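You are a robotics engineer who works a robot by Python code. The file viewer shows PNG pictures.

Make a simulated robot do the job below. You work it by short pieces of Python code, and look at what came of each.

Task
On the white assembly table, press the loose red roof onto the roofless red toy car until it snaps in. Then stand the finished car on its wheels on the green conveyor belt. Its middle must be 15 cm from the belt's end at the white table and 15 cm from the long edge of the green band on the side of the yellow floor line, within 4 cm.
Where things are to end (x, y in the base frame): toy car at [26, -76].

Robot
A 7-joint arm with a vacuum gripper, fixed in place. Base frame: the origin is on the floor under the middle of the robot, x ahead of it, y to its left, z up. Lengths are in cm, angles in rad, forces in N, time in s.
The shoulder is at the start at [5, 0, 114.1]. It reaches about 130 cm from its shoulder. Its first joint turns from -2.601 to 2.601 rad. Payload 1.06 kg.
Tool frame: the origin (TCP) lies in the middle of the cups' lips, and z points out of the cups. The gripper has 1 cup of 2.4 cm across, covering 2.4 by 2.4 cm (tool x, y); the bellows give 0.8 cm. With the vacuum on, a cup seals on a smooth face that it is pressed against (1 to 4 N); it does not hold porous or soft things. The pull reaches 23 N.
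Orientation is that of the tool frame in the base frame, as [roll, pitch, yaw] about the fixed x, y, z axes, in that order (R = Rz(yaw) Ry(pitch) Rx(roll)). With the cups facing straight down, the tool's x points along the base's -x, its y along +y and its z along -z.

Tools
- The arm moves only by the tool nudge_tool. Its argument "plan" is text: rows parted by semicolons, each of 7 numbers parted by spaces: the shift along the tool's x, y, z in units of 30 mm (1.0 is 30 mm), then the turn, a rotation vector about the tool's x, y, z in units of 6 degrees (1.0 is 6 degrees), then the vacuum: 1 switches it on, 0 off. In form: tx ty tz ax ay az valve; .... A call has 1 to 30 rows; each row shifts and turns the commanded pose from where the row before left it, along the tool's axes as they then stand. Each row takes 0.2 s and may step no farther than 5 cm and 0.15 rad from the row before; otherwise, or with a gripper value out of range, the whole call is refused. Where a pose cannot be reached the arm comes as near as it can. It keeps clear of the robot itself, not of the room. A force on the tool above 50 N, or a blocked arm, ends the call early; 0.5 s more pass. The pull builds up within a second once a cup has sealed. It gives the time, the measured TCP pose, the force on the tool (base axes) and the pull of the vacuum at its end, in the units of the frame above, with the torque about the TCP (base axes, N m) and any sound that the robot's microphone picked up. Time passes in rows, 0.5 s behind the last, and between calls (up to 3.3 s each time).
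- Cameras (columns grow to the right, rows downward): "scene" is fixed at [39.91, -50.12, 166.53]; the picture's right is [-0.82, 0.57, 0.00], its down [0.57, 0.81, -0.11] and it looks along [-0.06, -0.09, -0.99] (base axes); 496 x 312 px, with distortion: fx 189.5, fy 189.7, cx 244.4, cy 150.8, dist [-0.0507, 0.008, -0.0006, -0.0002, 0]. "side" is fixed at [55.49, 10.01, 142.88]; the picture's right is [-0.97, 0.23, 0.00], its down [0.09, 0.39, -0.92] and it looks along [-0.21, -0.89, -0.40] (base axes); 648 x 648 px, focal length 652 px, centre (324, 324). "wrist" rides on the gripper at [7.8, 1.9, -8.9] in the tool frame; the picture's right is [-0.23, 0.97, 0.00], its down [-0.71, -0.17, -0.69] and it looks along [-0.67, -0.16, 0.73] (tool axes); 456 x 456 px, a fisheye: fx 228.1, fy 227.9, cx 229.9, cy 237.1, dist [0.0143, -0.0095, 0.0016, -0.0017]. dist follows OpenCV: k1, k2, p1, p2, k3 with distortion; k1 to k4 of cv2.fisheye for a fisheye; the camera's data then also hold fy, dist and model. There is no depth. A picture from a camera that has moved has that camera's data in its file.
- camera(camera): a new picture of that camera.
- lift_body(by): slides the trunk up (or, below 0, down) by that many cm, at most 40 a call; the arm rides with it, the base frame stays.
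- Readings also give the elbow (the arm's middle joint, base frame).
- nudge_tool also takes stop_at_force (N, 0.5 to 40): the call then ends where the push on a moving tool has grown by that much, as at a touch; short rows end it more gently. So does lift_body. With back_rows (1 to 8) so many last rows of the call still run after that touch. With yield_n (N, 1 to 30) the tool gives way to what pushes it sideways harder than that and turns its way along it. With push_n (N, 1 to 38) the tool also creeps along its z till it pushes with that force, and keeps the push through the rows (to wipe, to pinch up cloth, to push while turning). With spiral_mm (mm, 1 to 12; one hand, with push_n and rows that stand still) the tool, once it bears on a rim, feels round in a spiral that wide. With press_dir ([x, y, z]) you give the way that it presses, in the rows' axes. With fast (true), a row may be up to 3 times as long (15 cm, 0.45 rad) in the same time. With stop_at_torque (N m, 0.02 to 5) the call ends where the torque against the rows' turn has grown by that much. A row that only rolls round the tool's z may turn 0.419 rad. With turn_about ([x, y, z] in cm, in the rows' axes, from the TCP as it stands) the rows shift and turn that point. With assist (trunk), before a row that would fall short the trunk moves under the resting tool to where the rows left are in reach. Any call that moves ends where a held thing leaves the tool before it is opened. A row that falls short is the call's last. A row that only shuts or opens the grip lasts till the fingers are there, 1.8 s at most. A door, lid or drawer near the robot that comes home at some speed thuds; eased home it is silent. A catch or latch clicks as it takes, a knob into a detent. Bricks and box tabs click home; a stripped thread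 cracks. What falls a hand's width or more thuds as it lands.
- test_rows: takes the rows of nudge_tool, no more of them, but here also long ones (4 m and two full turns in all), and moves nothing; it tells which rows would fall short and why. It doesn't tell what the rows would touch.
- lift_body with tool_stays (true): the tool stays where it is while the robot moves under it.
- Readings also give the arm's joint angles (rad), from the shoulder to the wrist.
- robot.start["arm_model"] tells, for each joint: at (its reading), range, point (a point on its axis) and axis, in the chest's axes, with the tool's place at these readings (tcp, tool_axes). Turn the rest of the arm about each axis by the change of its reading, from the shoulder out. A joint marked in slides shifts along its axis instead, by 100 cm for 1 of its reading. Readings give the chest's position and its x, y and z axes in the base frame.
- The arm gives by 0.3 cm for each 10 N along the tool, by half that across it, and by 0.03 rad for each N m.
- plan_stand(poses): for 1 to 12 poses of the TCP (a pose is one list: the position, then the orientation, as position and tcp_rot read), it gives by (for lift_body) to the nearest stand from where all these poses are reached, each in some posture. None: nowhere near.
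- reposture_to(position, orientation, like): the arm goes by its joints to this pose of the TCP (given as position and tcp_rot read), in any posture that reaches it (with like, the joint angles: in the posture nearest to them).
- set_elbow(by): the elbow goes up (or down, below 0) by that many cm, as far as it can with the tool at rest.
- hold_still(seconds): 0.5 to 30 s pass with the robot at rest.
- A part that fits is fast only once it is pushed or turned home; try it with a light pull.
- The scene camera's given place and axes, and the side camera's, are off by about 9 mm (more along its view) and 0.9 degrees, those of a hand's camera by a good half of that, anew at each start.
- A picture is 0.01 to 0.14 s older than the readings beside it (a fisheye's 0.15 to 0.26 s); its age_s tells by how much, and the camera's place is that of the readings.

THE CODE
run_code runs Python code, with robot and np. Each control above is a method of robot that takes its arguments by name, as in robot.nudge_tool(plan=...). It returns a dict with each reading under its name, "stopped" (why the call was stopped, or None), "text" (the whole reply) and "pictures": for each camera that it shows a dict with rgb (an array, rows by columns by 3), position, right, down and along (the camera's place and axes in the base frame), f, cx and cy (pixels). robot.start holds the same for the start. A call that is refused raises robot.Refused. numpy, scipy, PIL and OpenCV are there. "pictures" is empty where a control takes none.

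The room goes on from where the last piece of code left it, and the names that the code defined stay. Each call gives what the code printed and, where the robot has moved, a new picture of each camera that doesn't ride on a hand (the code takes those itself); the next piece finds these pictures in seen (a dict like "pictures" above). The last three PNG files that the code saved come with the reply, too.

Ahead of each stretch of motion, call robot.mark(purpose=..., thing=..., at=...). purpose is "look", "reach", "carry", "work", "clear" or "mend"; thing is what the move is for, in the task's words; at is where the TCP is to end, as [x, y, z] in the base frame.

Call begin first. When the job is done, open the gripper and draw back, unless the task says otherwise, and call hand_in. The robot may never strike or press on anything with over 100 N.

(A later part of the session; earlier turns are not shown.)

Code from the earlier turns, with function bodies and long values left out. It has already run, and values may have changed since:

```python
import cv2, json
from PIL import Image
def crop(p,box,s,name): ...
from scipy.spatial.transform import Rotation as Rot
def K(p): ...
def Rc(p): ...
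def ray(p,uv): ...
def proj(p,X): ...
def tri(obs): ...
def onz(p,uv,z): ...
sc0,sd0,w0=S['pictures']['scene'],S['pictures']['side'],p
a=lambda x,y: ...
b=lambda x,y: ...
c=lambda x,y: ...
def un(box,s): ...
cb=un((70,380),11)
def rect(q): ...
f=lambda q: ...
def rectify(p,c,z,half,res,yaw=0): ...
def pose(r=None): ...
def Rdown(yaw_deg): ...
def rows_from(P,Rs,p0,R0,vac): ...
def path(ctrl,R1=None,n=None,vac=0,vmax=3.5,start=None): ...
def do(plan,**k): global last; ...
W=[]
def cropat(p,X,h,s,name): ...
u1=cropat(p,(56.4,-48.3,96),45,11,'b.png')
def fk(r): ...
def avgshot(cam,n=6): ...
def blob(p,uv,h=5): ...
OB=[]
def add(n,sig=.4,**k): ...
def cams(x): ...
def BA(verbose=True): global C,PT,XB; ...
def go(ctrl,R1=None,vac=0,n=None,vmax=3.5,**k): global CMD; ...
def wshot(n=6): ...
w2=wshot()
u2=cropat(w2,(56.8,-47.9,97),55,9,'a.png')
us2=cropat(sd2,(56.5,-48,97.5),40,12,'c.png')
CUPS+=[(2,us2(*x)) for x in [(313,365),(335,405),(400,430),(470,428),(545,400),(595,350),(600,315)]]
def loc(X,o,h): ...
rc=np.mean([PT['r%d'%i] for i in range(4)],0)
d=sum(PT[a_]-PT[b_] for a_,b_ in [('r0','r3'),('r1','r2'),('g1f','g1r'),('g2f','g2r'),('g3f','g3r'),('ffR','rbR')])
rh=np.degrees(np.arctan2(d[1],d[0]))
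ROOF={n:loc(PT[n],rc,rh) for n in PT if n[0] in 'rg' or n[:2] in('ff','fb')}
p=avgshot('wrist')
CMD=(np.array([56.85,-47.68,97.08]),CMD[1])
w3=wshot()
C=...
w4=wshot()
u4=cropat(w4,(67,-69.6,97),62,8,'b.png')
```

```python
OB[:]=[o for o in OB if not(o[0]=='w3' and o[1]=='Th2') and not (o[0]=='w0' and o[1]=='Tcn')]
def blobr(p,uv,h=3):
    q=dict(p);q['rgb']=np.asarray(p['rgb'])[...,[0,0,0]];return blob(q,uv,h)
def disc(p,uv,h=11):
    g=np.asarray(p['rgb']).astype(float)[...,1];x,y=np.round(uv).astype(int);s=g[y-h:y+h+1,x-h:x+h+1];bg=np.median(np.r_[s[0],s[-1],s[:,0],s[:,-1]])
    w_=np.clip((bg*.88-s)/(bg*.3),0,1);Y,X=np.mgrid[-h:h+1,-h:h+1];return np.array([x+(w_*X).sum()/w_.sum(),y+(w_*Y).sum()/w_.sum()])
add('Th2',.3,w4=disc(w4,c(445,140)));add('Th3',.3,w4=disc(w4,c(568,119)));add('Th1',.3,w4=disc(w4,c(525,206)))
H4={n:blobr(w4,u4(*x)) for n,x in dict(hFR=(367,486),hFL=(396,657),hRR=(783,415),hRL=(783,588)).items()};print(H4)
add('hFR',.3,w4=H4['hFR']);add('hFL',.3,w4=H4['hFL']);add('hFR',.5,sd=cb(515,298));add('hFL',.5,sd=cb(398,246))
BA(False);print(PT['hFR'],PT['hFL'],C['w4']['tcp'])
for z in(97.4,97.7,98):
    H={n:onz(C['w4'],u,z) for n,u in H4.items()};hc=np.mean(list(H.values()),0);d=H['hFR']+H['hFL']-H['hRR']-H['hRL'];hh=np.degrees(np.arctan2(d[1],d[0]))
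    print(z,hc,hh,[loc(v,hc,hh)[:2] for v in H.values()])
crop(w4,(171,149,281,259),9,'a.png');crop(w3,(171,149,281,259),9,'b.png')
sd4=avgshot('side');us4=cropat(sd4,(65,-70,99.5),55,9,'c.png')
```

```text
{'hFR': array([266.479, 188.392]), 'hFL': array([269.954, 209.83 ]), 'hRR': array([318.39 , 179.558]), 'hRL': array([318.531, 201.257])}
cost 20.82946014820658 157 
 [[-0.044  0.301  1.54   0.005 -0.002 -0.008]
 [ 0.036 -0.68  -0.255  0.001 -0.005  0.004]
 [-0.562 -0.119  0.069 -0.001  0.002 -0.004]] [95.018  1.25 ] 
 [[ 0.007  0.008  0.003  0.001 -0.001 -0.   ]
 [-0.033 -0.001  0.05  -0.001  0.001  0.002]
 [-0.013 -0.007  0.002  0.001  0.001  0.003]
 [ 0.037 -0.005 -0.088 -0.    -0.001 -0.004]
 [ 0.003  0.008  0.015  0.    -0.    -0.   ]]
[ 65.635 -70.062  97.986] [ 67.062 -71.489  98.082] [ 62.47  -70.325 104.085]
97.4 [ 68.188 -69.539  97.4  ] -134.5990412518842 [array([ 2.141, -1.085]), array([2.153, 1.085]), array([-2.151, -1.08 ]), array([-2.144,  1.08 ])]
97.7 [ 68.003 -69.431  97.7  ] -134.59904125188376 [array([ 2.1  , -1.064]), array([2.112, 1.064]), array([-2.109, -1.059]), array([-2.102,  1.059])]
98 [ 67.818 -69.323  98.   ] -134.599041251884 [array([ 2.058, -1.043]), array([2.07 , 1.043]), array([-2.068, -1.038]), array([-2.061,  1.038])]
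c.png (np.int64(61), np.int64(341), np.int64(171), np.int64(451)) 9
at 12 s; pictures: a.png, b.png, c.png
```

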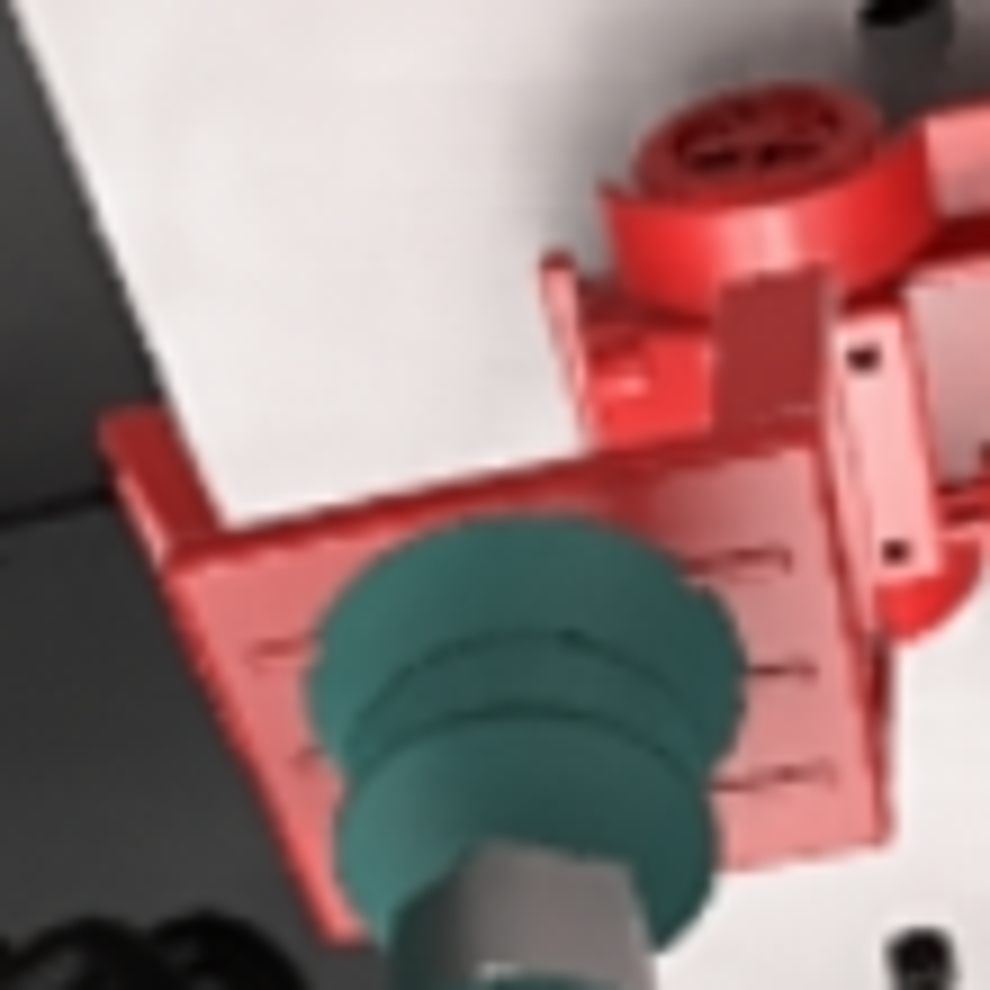

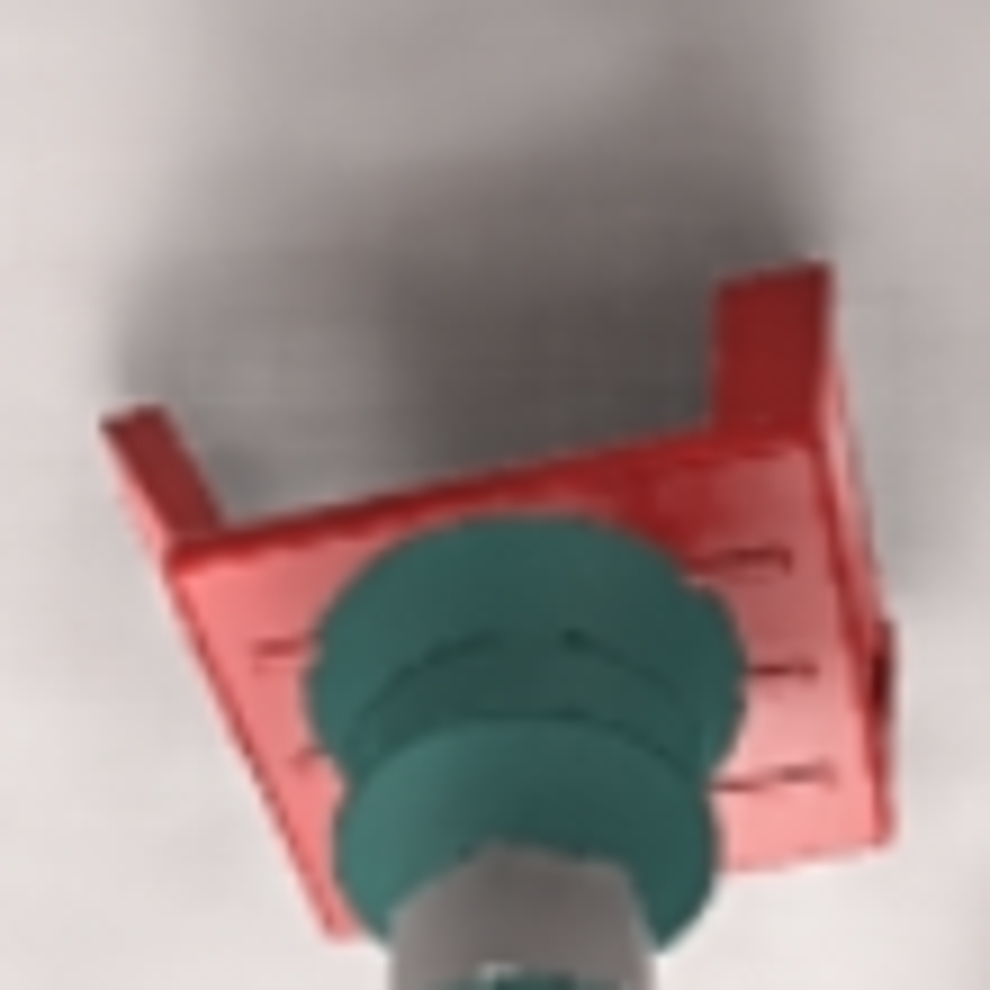

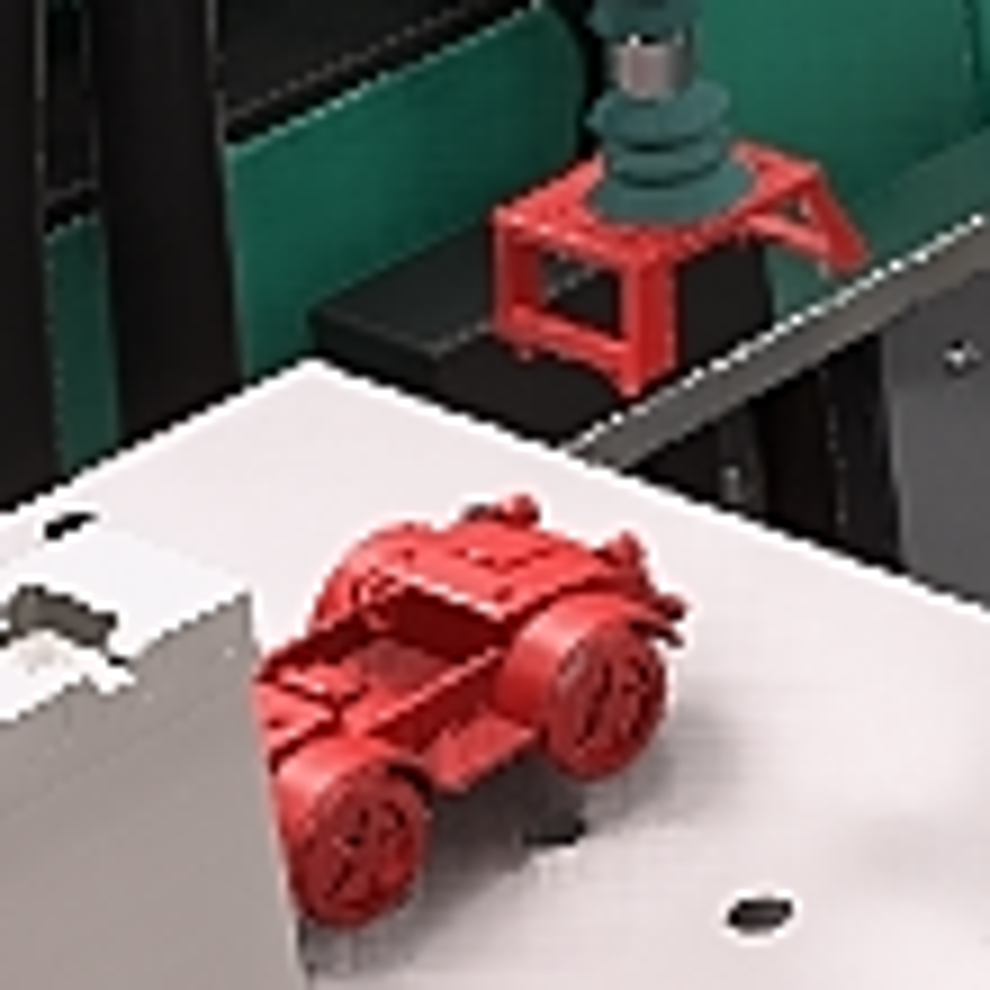

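```python
def roofpose():
    global rc,rh,PINS
    rc=np.mean([PT[n] for n in('r0','r1','r2','r3','g1f','g1r','g2f','g2r','g3f','g3r')],0)
    d=sum(PT[a_]-PT[b_] for a_,b_ in [('r0','r3'),('r1','r2'),('g1f','g1r'),('g2f','g2r'),('g3f','g3r'),('ffR','rbR'),('fbR','rfR')]);rh=np.degrees(np.arctan2(d[1],d[0]))
    print('roof',rc,rh)
    for n in ROOF: print(n,loc(PT[n],rc,rh),end='; ')
    for u in (us2(272,836),us2(447,924),us2(762,648)): print('pin',loc(onz(C['sd'],u,XB[18]),rc,rh))
    t=C['w3'];Rr=Rot.from_euler('z',rh,degrees=True)
    return t['R'].inv().apply(rc-t['tcp']),t['R'].inv()*Rr
rt,rR=roofpose()
pc=rt+rR.apply([.22,0,-1.82]);print('pin centre in tool',pc,(CMD[1]*rR).as_euler('xyz',degrees=True))
off=C['w4']['tcp']-w4['cmd'];print(off)
tgt=np.array([67.82,-69.32,98.0])-CMD[1].apply(pc)-off;print(tgt)
robot.mark(purpose='carry',thing='loose red roof',at=[float(v) for v in tgt.round(1)])
r=go([tgt+[-.8,-.1,4.0],tgt+[0,0,1.6]],vac=1,n=7)
w5=wshot();crop(w5,(0,0,456,456),2,'a.png');u5=cropat(w5,(67.6,-69.5,97.8),62,8,'b.png')
sd5=avgshot('side');crop(sd5,(70,370,150,450),12,'c.png')
```

```text
roof [ 57.013 -47.629  97.245] -135.09702967092772
fbR [ 2.058 -1.455 -1.79 ]; ffL [ 2.511  1.451 -1.831]; ffR [ 2.504 -1.403 -1.863]; g1f [ 1.482 -0.825  0.022]; g1r [-1.491 -0.812  0.023]; g2f [ 1.494  0.012 -0.053]; g2r [-1.495 -0.041  0.045]; g3f [1.498 0.777 0.013]; g3r [-1.491  0.806 -0.014]; r0 [ 1.755  1.506 -0.021]; r1 [ 1.719 -1.503  0.061]; r2 [-1.729 -1.435 -0.032]; r3 [-1.742  1.516 -0.045]; rbL [-2.038  1.3   -1.766]; rbR [-2.013 -1.478 -1.792]; rfR [-1.346 -1.447 -1.857]; pin [-1.87   1.039 -2.227]
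pin [-1.88  -1.031 -2.227]
pin [ 2.27  -0.999 -2.227]
pin centre in tool [-0.067 -0.085  1.672] [  -0.034   -0.015 -134.866]
[-0.03  -0.025  0.085]
[ 67.863 -69.187  99.586]
t: 14.0
position: [67.82, -69.36, 101.42]
tcp_rot: [-3.137, -0.002, 2.353]
ft_force: [0.0, -0.2, 1.0]
wrist_torque: [0.01, -0.01, 0.03]
pull: 22.5
joint angles: [0.833, 1.641, 0.225, 0.234, -0.003, -1.641, -0.044]
elbow: [61.41, -62.2, 119.83]
joints allow a turn about the tool's z of: [2.967, -2.967]
trunk travel left (down, up): [-63.6, 7.4]
chest position: [0.03, -0.05, 113.97]
chest axes: [[1.0, 0.0, 0.0], [0.0, 1.0, 0.0], [0.0, 0.0, 1.0]]
cmd [ 67.863 -69.187 101.186] meas [ 67.82 -69.36 101.42] cam [ 68.082 -69.309 101.51 ] fk [ 67.993 -69.4   101.376]
b.png (np.int64(161), np.int64(131), np.int64(285), np.int64(255)) 8
at 14 s; pictures: scene, side, a.png, b.png, c.png
```

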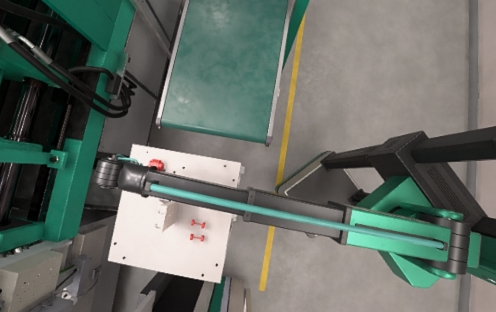

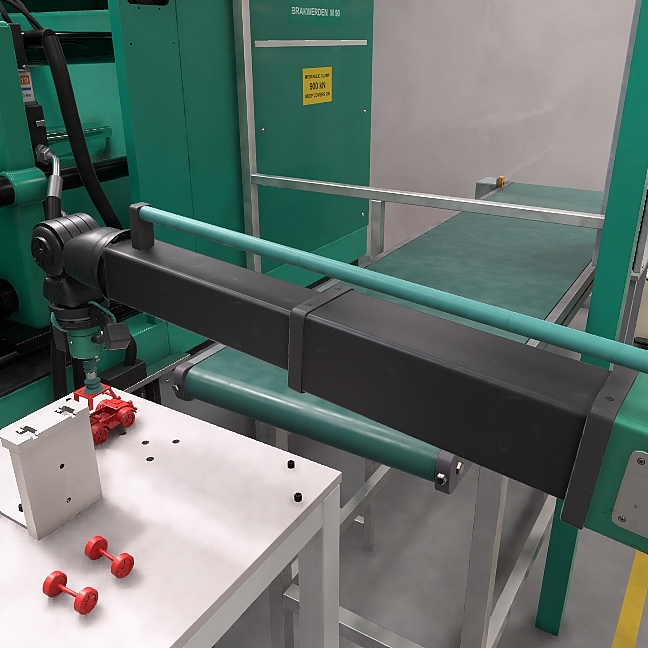

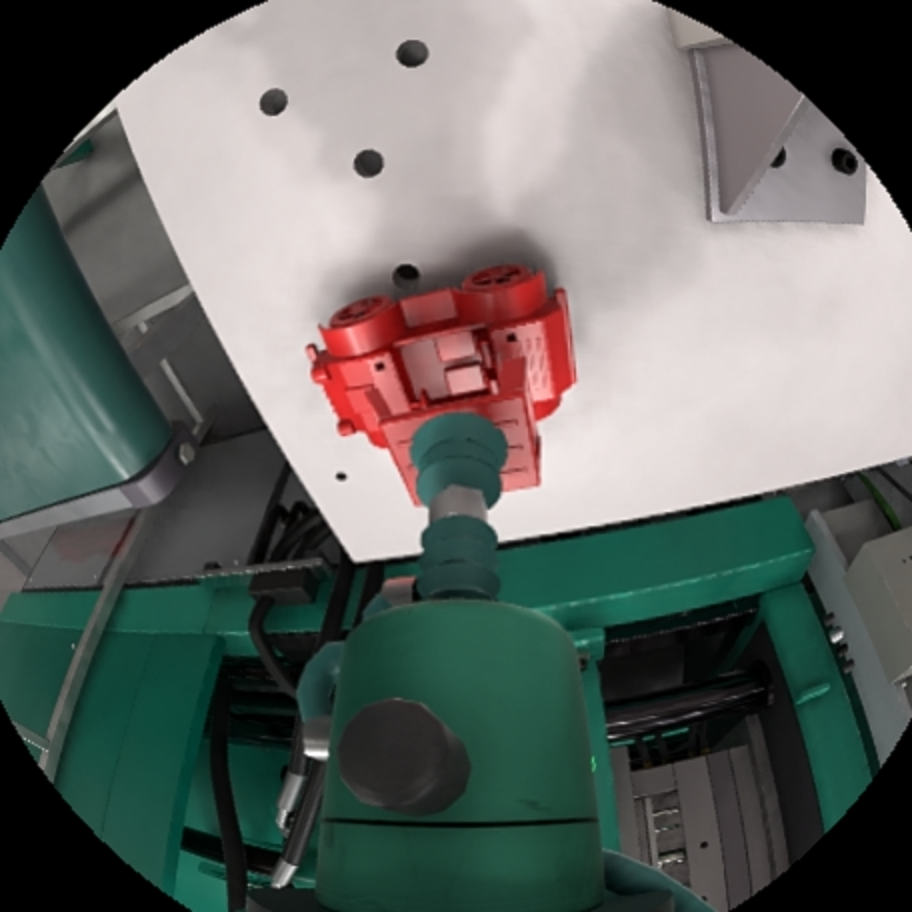

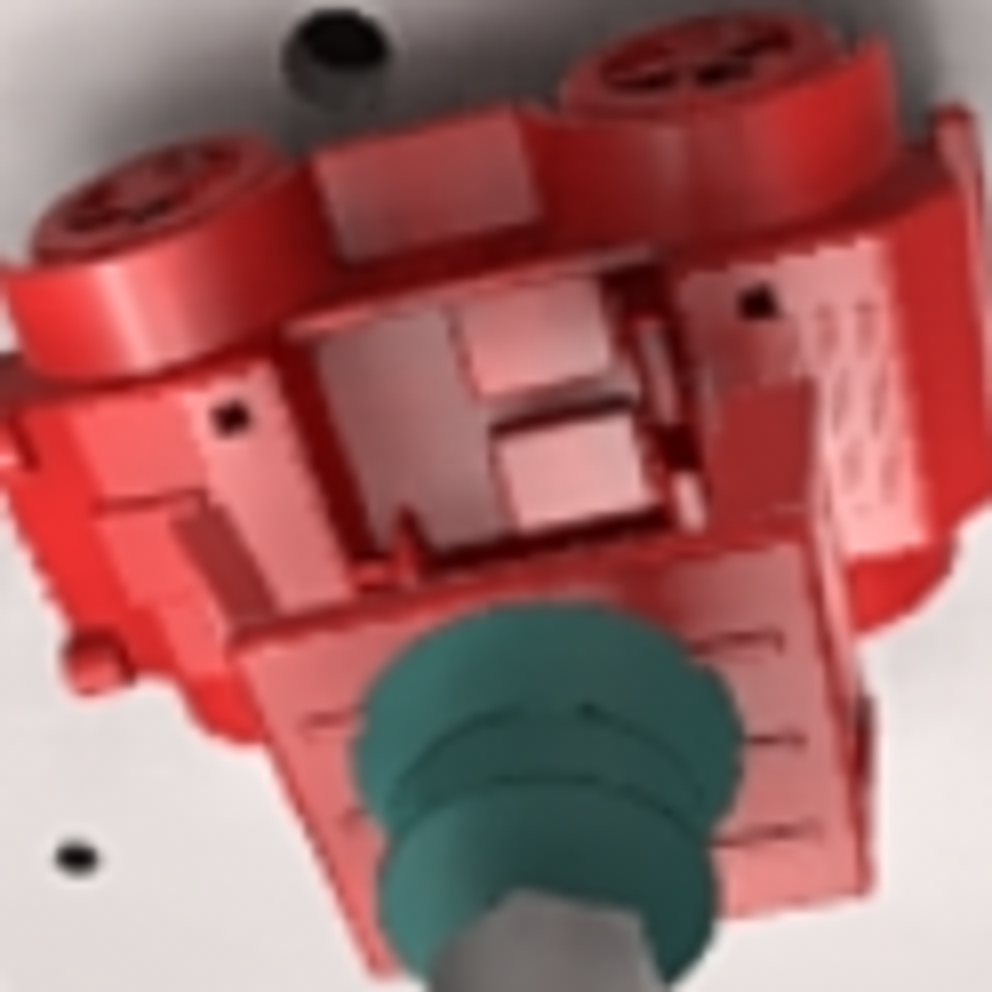

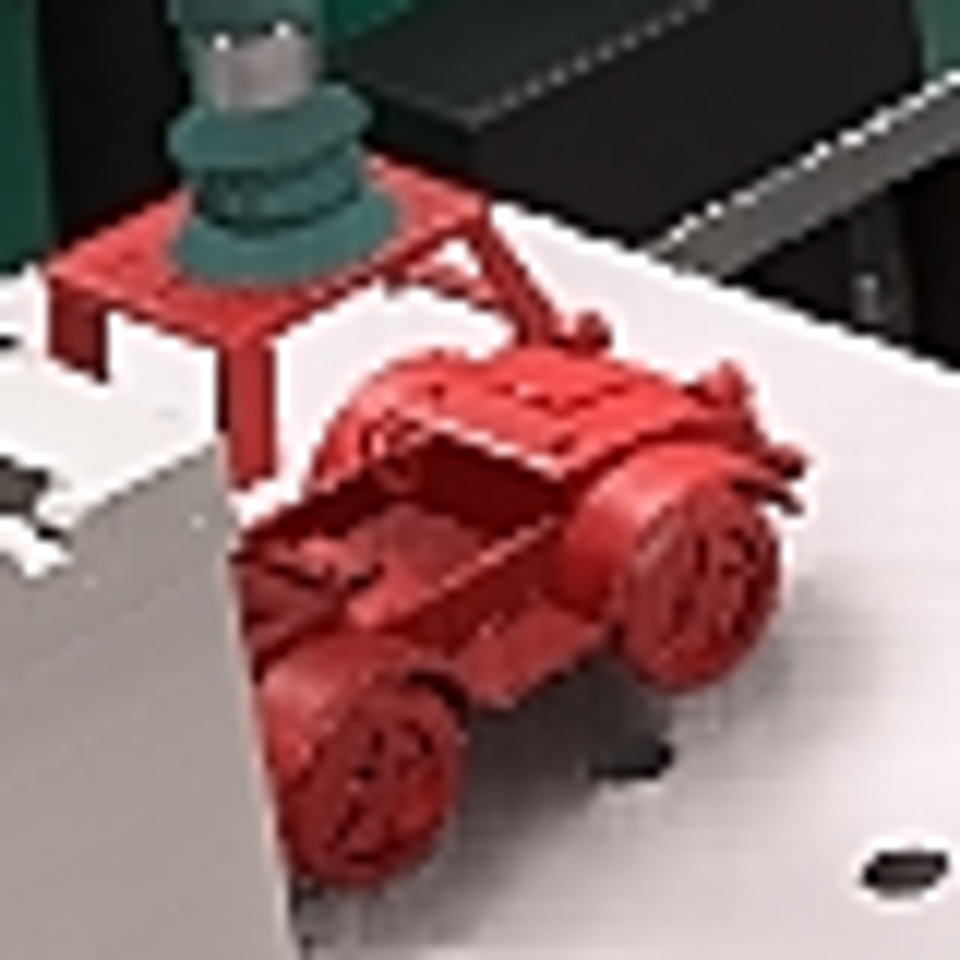

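```python
add('Th2',.3,w5=disc(w5,c(273,101),12));add('Th3',.3,w5=disc(w5,c(412,53),12));add('Th1',.3,w5=disc(w5,c(368,163),12))
add('Tcf',.7,w5=c(354,563))
H5={n:blobr(w5,u5(*x),4) for n,x in dict(hFR=(231,417),hRR=(757,303)).items()};print(H5)
add('hFR',.25,w5=H5['hFR']);add('hRR',.25,w5=H5['hRR'],w4=H4['hRR'])
add('Ts',.4,w5=blob(w5,u5(76,858),5),sc=blob(sc0,a(261,210),3))
add('stepF',.6,w4=u4(421,272),w5=u5(311,156));add('stepR',.6,w4=u4(587,246),w5=u5(513,105))
add('deckR',.6,w4=u4(877,364),w5=u5(884,237));add('deckF',.6,w4=u4(399,446),w5=u5(273,365))
add('fb',.5,w4=blob(w4,c(872,224),8),w5=blob(w5,c(845,160),9))
BA(False)
for n in('hFR','hRR','hFL','stepF','stepR','deckR','deckF','Tcf','Ts','fb','Th1','Th2','Th3'): print(n,PT[n],{v:round(float(np.linalg.norm(proj(C[v],PT[n])-uv)),1) for v,n_,uv,s_ in OB if n_==n})
rt,rR=roofpose()
z=(PT['hFR'][2]+PT['hRR'][2])/2
H={n:onz(C['w4'],u,z) for n,u in H4.items()};hc=np.mean(list(H.values()),0);d=H['hFR']+H['hFL']-H['hRR']-H['hRL'];hh=np.degrees(np.arctan2(d[1],d[0]));print(hc,hh,[loc(v,hc,hh)[:2] for v in H.values()])
t=C['w5'];print('tcp',t['tcp'],t['tcp']-w5['cmd'],C['w4']['tcp']-w4['cmd'])
PIN=np.array([[2.27,-1.02,-2.23],[2.27,1.05,-2.23],[-1.86,-1.02,-2.23],[-1.86,1.05,-2.23]])
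Pw=t['tcp']+t['R'].apply(rt+rR.apply(PIN));print(loc(Pw,hc,hh),loc(Pw,hc,hh).mean(0),(t['R']*rR).as_euler('xyz',degrees=True))
for n in H5: print(n,loc(onz(t,H5[n],z),hc,hh))
def overlay(p,cam,pts,box,s,name):
    im=cv2.resize(np.asarray(p['rgb']).astype(np.uint8)[box[1]:box[3],box[0]:box[2]],None,fx=s,fy=s,interpolation=cv2.INTER_CUBIC)
    for P_,col in pts:
        for u in np.atleast_2d(proj(cam,P_)):
            q=((u-box[:2]+.5)*s-.5).round().astype(int);cv2.drawMarker(im,(int(q[0]),int(q[1])),col,cv2.MARKER_CROSS,12,1)
    Image.fromarray(im).save(name)
RM=np.array([loc(PT[n],rc,rh) for n in ROOF]);Rw=t['tcp']+t['R'].apply(rt+rR.apply(RM));Pd=Pw.copy();Pd[:,2]=z
pts=[(Rw,(0,255,0)),(Pw,(0,0,255)),(Pd,(255,255,0)),(np.array(list(H.values())),(0,255,255))]
overlay(w5,t,pts,(161,131,285,255),8,'a.png');overlay(sd5,C['sd'],pts,(70,370,150,450),12,'b.png')
```

```text
{'hFR': array([189.604, 182.777]), 'hRR': array([255.053, 168.62 ])}
cost 27.139797243204466 175 
 [[-0.098  0.414  1.628  0.004 -0.003 -0.008]
 [ 0.035 -0.677 -0.321 -0.    -0.006  0.004]
 [-0.57  -0.114  0.071 -0.001  0.003 -0.003]] [95.026  1.249] 
 [[ 0.004  0.013  0.004  0.001 -0.001 -0.   ]
 [-0.034 -0.004  0.055 -0.001  0.001  0.003]
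 [-0.016 -0.014  0.008  0.001  0.001  0.003]
 [ 0.034 -0.013 -0.081 -0.    -0.001 -0.004]
 [-0.012 -0.015 -0.001  0.001 -0.002  0.001]
 [ 0.025  0.036  0.    -0.     0.002 -0.003]]
hFR [ 65.585 -70.032  98.034] {'w4': 0.3, 'sd': 0.2, 'w5': 0.2}
hRR [ 68.38  -67.095  98.209] {'w5': 0.0, 'w4': 0.0}
hFL [ 67.039 -71.488  98.103] {'w4': 0.0, 'sd': 0.2}
stepF [ 65.22  -68.356  96.672] {'w4': 0.1, 'w5': 0.0}
stepR [ 66.343 -67.162  96.784] {'w4': 0.1, 'w5': 0.0}
deckR [ 68.881 -66.165  98.075] {'w4': 0.5, 'w5': 0.4}
deckF [ 65.683 -69.598  97.795] {'w4': 0.3, 'w5': 0.2}
Tcf [ 69.876 -84.136  95.025] {'sc': 0.0, 'sd': 0.5, 'w5': 0.5}
Ts [ 66.796 -78.022  95.026] {'w5': 0.0, 'sc': 0.2}
fb [ 74.397 -54.36   96.287] {'w4': 0.8, 'w5': 0.6}
Th1 [ 62.178 -65.216  95.031] {'sc': 0.1, 'sd': 0.1, 'w4': 0.2, 'w5': 0.1}
Th2 [ 58.342 -64.583  95.025] {'sc': 0.1, 'sd': 0.1, 'w1': 0.0, 'w2': 0.1, 'w4': 0.1, 'w5': 0.1}
Th3 [ 61.534 -61.403  95.024] {'sc': 0.3, 'sd': 0.1, 'w0': 0.1, 'w4': 0.2, 'w5': 0.2}
roof [ 57.01  -47.636  97.255] -135.10826798462261
fbR [ 2.057 -1.453 -1.79 ]; ffL [ 2.511  1.452 -1.832]; ffR [ 2.503 -1.402 -1.863]; g1f [ 1.481 -0.824  0.022]; g1r [-1.491 -0.812  0.022]; g2f [ 1.493  0.012 -0.053]; g2r [-1.494 -0.041  0.045]; g3f [1.498 0.776 0.014]; g3r [-1.49   0.805 -0.013]; r0 [ 1.755  1.505 -0.021]; r1 [ 1.718 -1.502  0.061]; r2 [-1.728 -1.433 -0.033]; r3 [-1.741  1.515 -0.045]; rbL [-2.037  1.298 -1.764]; rbR [-2.012 -1.476 -1.793]; rfR [-1.345 -1.446 -1.858]; pin [-1.865  1.041 -2.229]
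pin [-1.877 -1.029 -2.229]
pin [ 2.273 -0.996 -2.229]
[ 67.73  -69.291  98.122] -134.6270120693982 [array([ 2.042, -1.034]), array([2.051, 1.034]), array([-2.049, -1.029]), array([-2.044,  1.029])]
tcp [ 67.965 -69.278 101.374] [ 0.102 -0.091  0.187] [-0.046 -0.048  0.069]
[[ 1.957 -0.815  1.179]
 [ 1.972  1.255  1.174]
 [-2.173 -0.785  1.17 ]
 [-2.157  1.285  1.165]] [-0.1    0.235  1.172] [  -0.138   -0.127 -135.047]
hFR [ 2.002 -1.061  0.   ]
hRR [-2.019 -1.034  0.   ]
at 14 s; pictures: a.png, b.png
```

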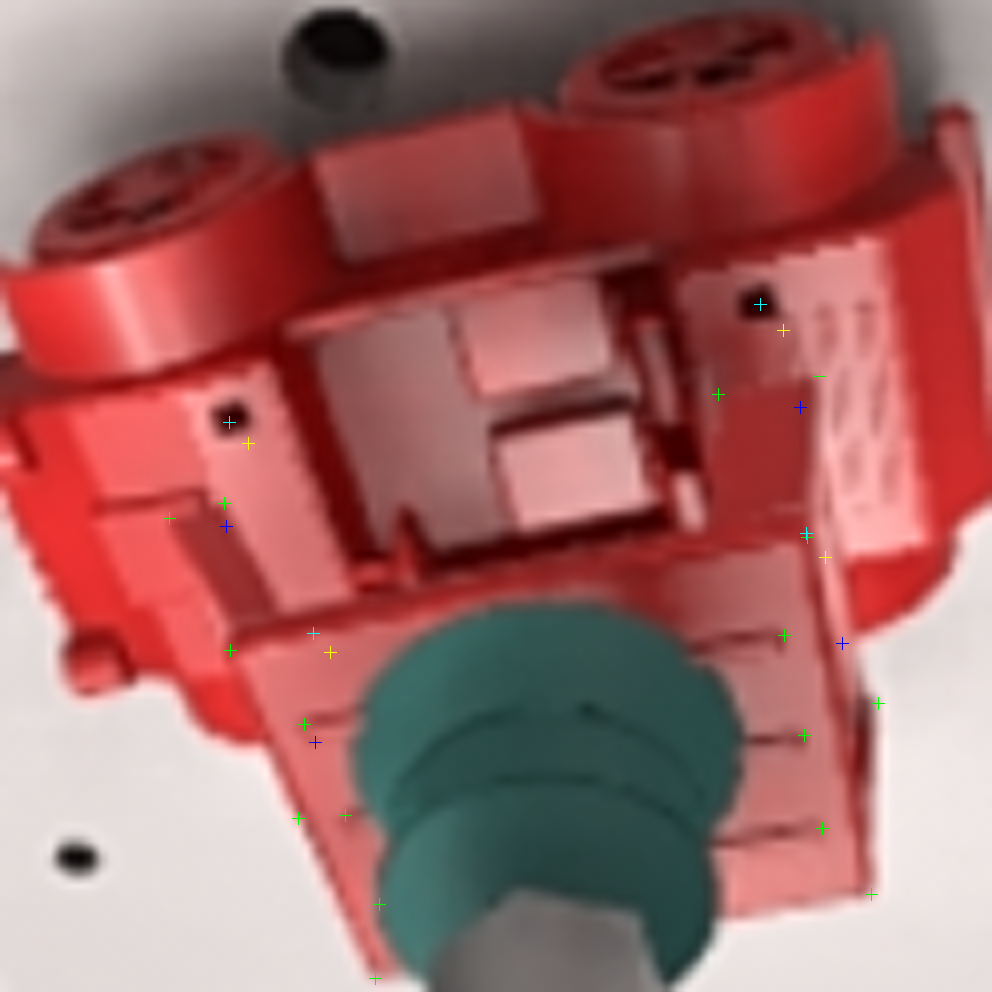

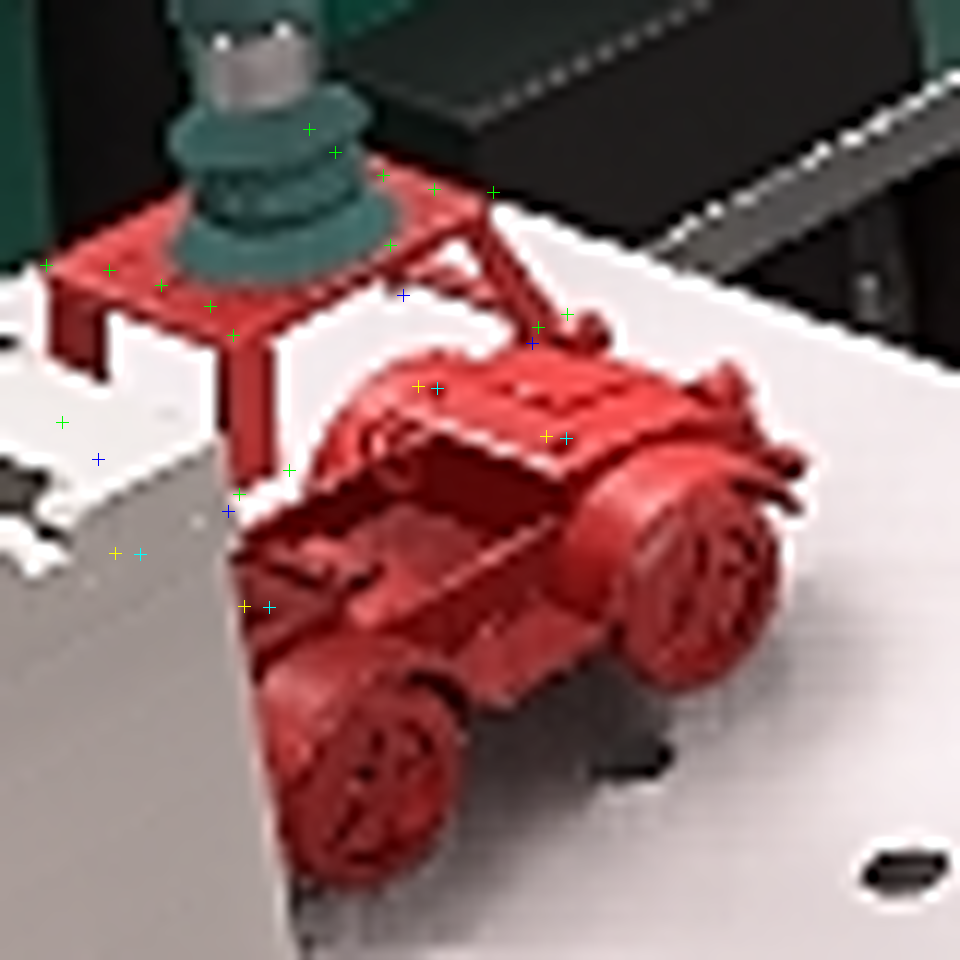

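```python
Rcar=Rot.from_euler('z',hh,degrees=True)
p1=CMD[0]+Rcar.apply([.10,-.19,-.85])
robot.mark(purpose='carry',thing='loose red roof',at=[67.7,-69.2,100.2])
r=go([p1],Rdown(-44.65),vac=1,n=4)
w6=wshot();crop(w6,(161,131,285,255),8,'a.png')
sd6=avgshot('side');crop(sd6,(70,370,150,450),12,'b.png')
def track(src,dst,X,h=7,hs=6):
    # match a horizontal patch round X from view src into view dst; gives the pixel of X in dst
    res=.03;A=rectify(C[src],X,X[2],h*.07,res).astype(np.float32);B=rectify(C[dst],X,X[2],h*.07+.45,res).astype(np.float32)
    m=cv2.matchTemplate(B,A,cv2.TM_CCOEFF_NORMED);y,x=np.unravel_index(m.argmax(),m.shape)
    f=lambda l,c_,r_:.5*(l-r_)/(l-2*c_+r_)
    if not(0<x<m.shape[1]-1 and 0<y<m.shape[0]-1): return None,0,None
    dx=(x+f(*m[y,x-1:x+2])-(m.shape[1]-1)/2)*res;dy=-(y+f(*m[y-1:y+2,x])-(m.shape[0]-1)/2)*res
    return proj(C[dst],X+[dx,dy,0]),m.max(),np.array([dx,dy])
def register(dst,src,names):
    global C
    C=cams(np.r_[XB[:20+6*(len(W)-1)],np.zeros(6)])
    for n in names:
        u,sc_,d=track(src,dst,PT[n],h=10 if n[:2] in('Th','fb') else 6);print(n,round(float(sc_),2),d)
        if sc_>.8: add(n,.3 if n[0]=='T' else .4,**{dst:u})
    BA(False)
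register('w6','w5',['Th1','Th2','Th3','Tcf','Ts','fb','stepF','stepR','deckR'])
def report(k):
    global rt,rR,hc,hh,H,z,Pw
    t=C['w3'];rc_=np.mean([PT[n] for n in('r0','r1','r2','r3','g1f','g1r','g2f','g2r','g3f','g3r')],0);rt=t['R'].inv().apply(rc_-t['tcp'])
    z=(PT['hFR'][2]+PT['hRR'][2])/2
    H={n:onz(C['w4'],u,z) for n,u in H4.items()};hc=np.mean(list(H.values()),0);d=H['hFR']+H['hFL']-H['hRR']-H['hRL'];hh=np.degrees(np.arctan2(d[1],d[0]))
    t=C[k];Pw=t['tcp']+t['R'].apply(rt+rR.apply(PIN));print('holes',hc,hh,'tcp',t['tcp'],t['tcp']-t['cmd'],'\npins',loc(Pw,hc,hh).mean(0),(t['R']*rR).as_euler('xyz',degrees=True))
report('w6')
```

```text
t: 15.1
position: [67.63, -69.23, 100.36]
tcp_rot: [-3.139, 0.0, 2.361]
ft_force: [0.1, 0.4, 0.3]
wrist_torque: [-0.03, 0.01, 0.01]
pull: 22.9
joint angles: [0.834, 1.632, 0.223, 0.232, -0.003, -1.632, -0.054]
elbow: [61.26, -61.74, 119.2]
joints allow a turn about the tool's z of: [2.967, -2.967]
trunk travel left (down, up): [-63.6, 7.4]
chest position: [0.03, -0.06, 113.97]
chest axes: [[1.0, 0.0, 0.0], [0.0, 1.0, 0.0001], [0.0, -0.0001, 1.0]]
cmd [ 67.657 -69.125 100.336] meas [ 67.63 -69.23 100.36] cam [ 67.694 -69.113 100.61 ] fk [ 67.693 -69.217 100.502]
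Th1 0.99 [-0.067 -0.069]
Th2 1.0 [-0.062 -0.069]
Th3 0.99 [-0.069 -0.07 ]
Tcf 0.98 [-0.034 -0.09 ]
Ts 0.99 [-0.061 -0.078]
fb 0.7 [-0.102 -0.155]
stepF 0.91 [-0.042 -0.03 ]
stepR 0.96 [-0.119 -0.069]
deckR 0.99 [-0.073 -0.077]
cost 29.057308544789496 191 
 [[-0.101  0.422  1.638  0.004 -0.003 -0.008]
 [ 0.051 -0.692 -0.348 -0.    -0.006  0.003]
 [-0.575 -0.11   0.076 -0.001  0.003 -0.003]] [95.025  1.248] 
 [[ 0.     0.017  0.004  0.001 -0.001  0.   ]
 [-0.037 -0.007  0.058 -0.002  0.001  0.003]
 [-0.02  -0.022  0.01   0.001  0.001  0.004]
 [ 0.029 -0.02  -0.078 -0.    -0.001 -0.004]
 [-0.025 -0.027 -0.007  0.001 -0.001  0.001]
 [ 0.006  0.02  -0.005 -0.001  0.002 -0.003]
 [ 0.049  0.042  0.004  0.001  0.    -0.001]]
holes [ 67.709 -69.306  98.125] -134.63390116424742 tcp [ 67.717 -69.129 100.456] [ 0.06  -0.004  0.12 ] 
pins [-0.063 -0.037  0.25 ] [  -0.077    0.01  -134.582]
at 15 s; pictures: scene, side, a.png, b.png
```

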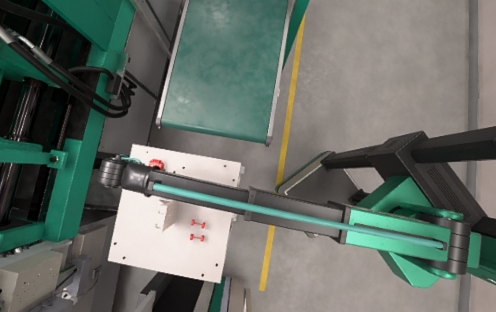

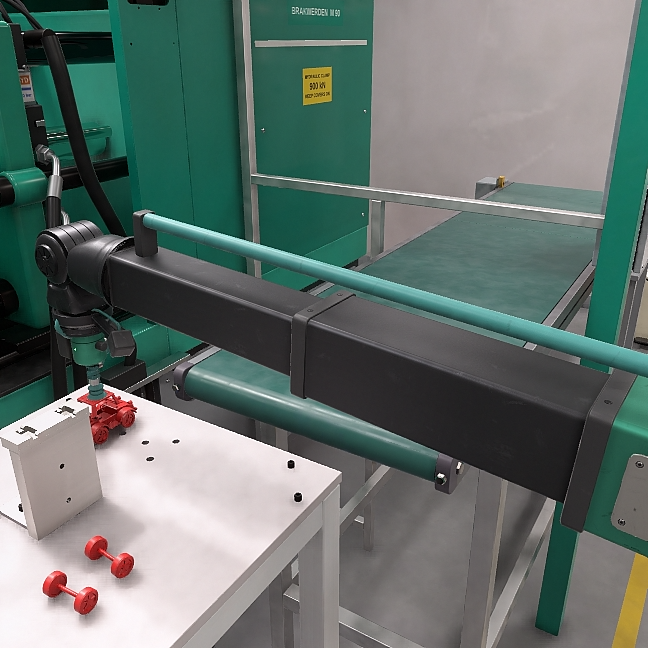

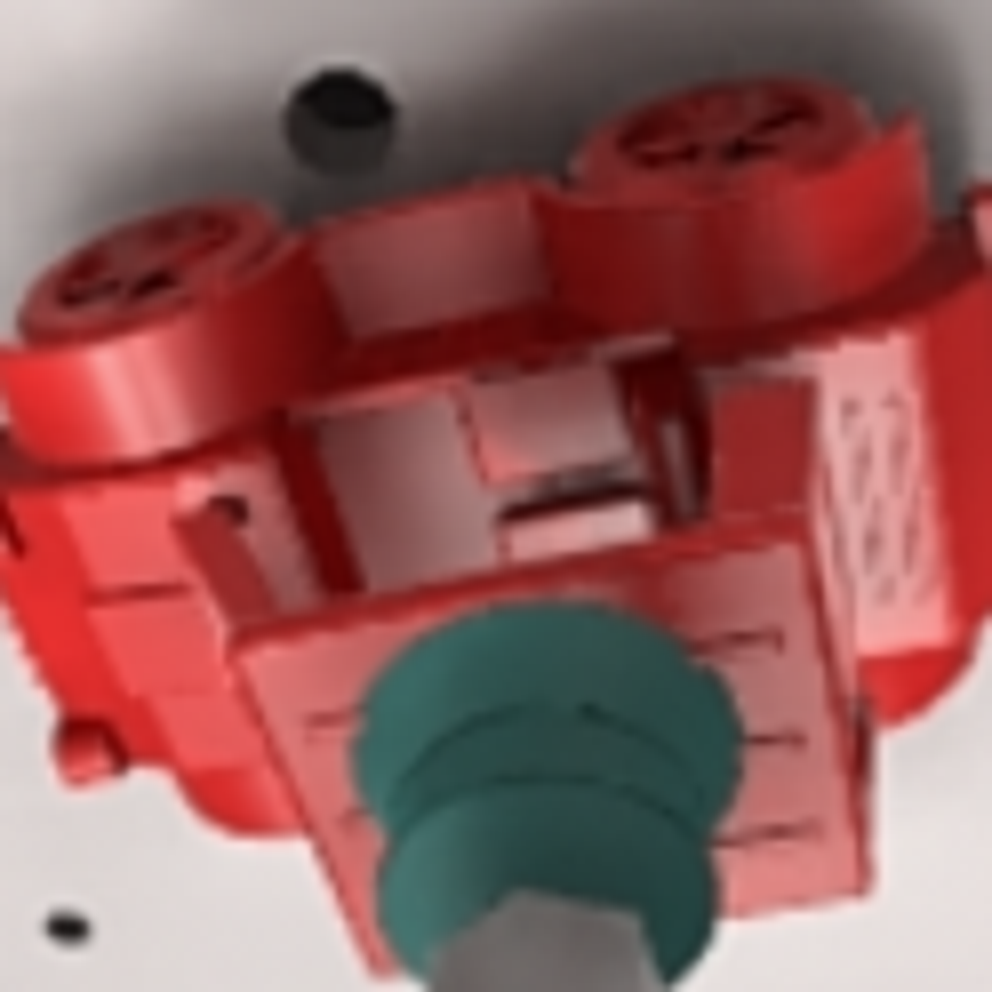

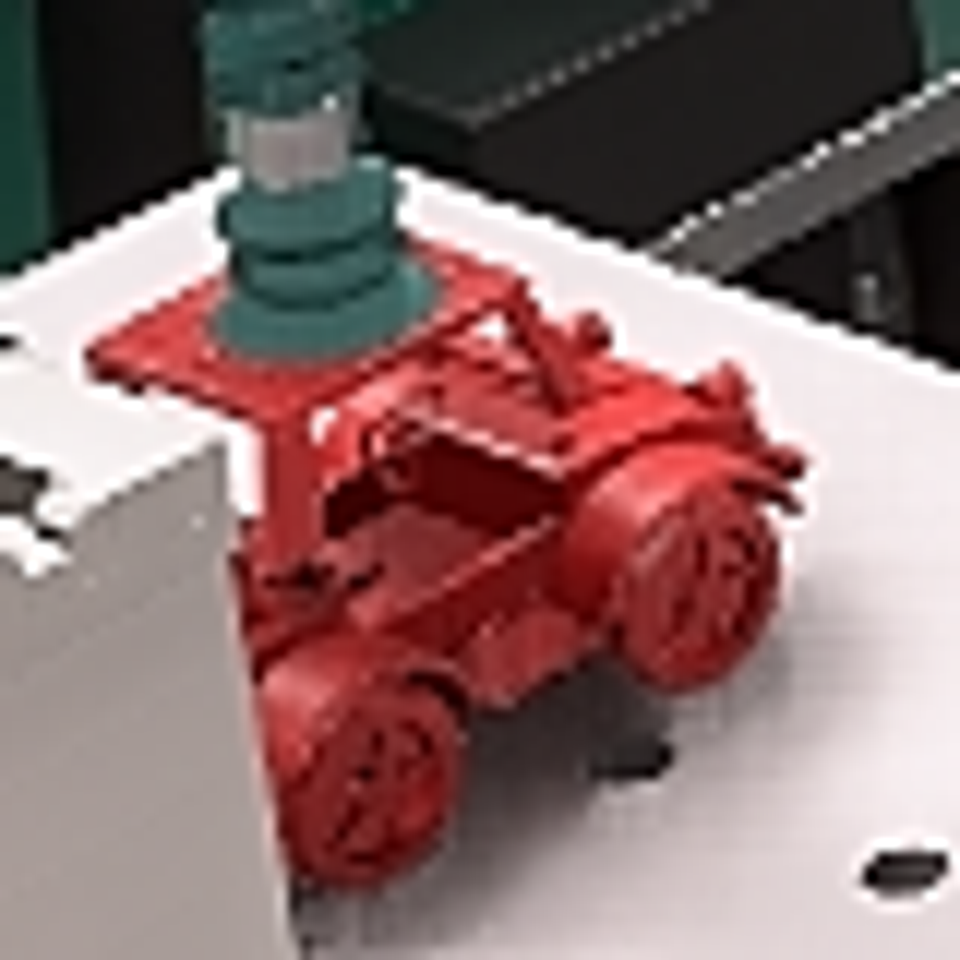

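```python
p1=CMD[0]+Rcar.apply([.04,.045,0])
robot.mark(purpose='work',thing='loose red roof',at=[67.7,-69.2,99.7])
P=[p1+[0,0,-dz] for dz in (.08,.2,.32,.44,.56,.68,.8,.92,1.04)]
r=do(rows_from(P,[CMD[1]]*len(P),CMD[0],CMD[1],1),stop_at_force=6)
CMD=(np.r_[p1[:2],(r['position'][2]+fk(r)[0][2]+.12)/2-.12],CMD[1])
w7=wshot();crop(w7,(161,131,285,255),8,'a.png')
sd7=avgshot('side');crop(sd7,(70,370,150,450),12,'b.png')
register('w7','w6',['Th1','Th2','Th3','Tcf','Ts','fb'])
report('w7')
for n in['stepF','stepR','deckR']: print(n,track('w6','w7',PT[n])[1:])
```

```text
t: 17.4
position: [67.62, -69.15, 99.97]
tcp_rot: [3.14, 0.003, 2.362]
ft_force: [0.6, -0.1, 2.5]
wrist_torque: [0.06, -0.05, 0.03]
pull: 22.6
joint angles: [0.836, 1.627, 0.223, 0.23, 0.0, -1.625, -0.054]
elbow: [60.75, -61.66, 118.44]
joints allow a turn about the tool's z of: [2.967, -2.967]
trunk travel left (down, up): [-63.6, 7.4]
chest position: [0.01, -0.04, 113.97]
chest axes: [[1.0, 0.0, 0.0002], [0.0, 1.0, -0.0001], [-0.0002, 0.0001, 1.0]]
stopped in row 9: the force on the tool changed by as much as was asked; the commanded pose now lies on the row's line, as far along as the tool got
cmd [ 67.661 -69.185  99.891] meas [ 67.62 -69.15  99.97] cam [ 67.474 -69.103 100.23 ] fk [ 67.491 -69.188 100.051]
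Th1 0.99 [-0.136  0.034]
Th2 0.99 [-0.182  0.037]
Th3 0.99 [-0.143  0.076]
Tcf 0.99 [-0.031 -0.19 ]
Ts 0.98 [-0.069 -0.137]
fb 0.6 [-0.054  0.097]
cost 31.95075764582704 201 
 [[-0.106  0.438  1.607  0.003 -0.003 -0.009]
 [ 0.068 -0.721 -0.414 -0.001 -0.006  0.003]
 [-0.578 -0.109  0.086 -0.001  0.002 -0.003]] [95.056  1.247] 
 [[ 0.     0.02   0.003  0.002 -0.001  0.001]
 [-0.04  -0.007  0.064 -0.002  0.001  0.002]
 [-0.026 -0.026  0.02   0.001  0.001  0.003]
 [ 0.024 -0.026 -0.066 -0.    -0.001 -0.004]
 [-0.041 -0.011  0.008  0.001 -0.001  0.001]
 [-0.017  0.038  0.021 -0.001  0.003 -0.003]
 [ 0.026  0.062  0.033  0.     0.    -0.001]
 [ 0.084 -0.045 -0.116  0.001 -0.001 -0.   ]]
holes [ 67.686 -69.29   98.147] -134.64488462855417 tcp [ 67.645 -69.201  99.919] [-0.016 -0.016  0.029] 
pins [ 0.033 -0.009 -0.308] [  -0.025    0.049 -134.572]
stepF (np.float32(0.9510295), array([-0.027,  0.028]))
stepR (np.float32(0.8601946), array([-0.388, -0.361]))
deckR (np.float32(0.9926516), array([-0.026,  0.021]))
at 17 s; pictures: scene, side, a.png, b.png
```

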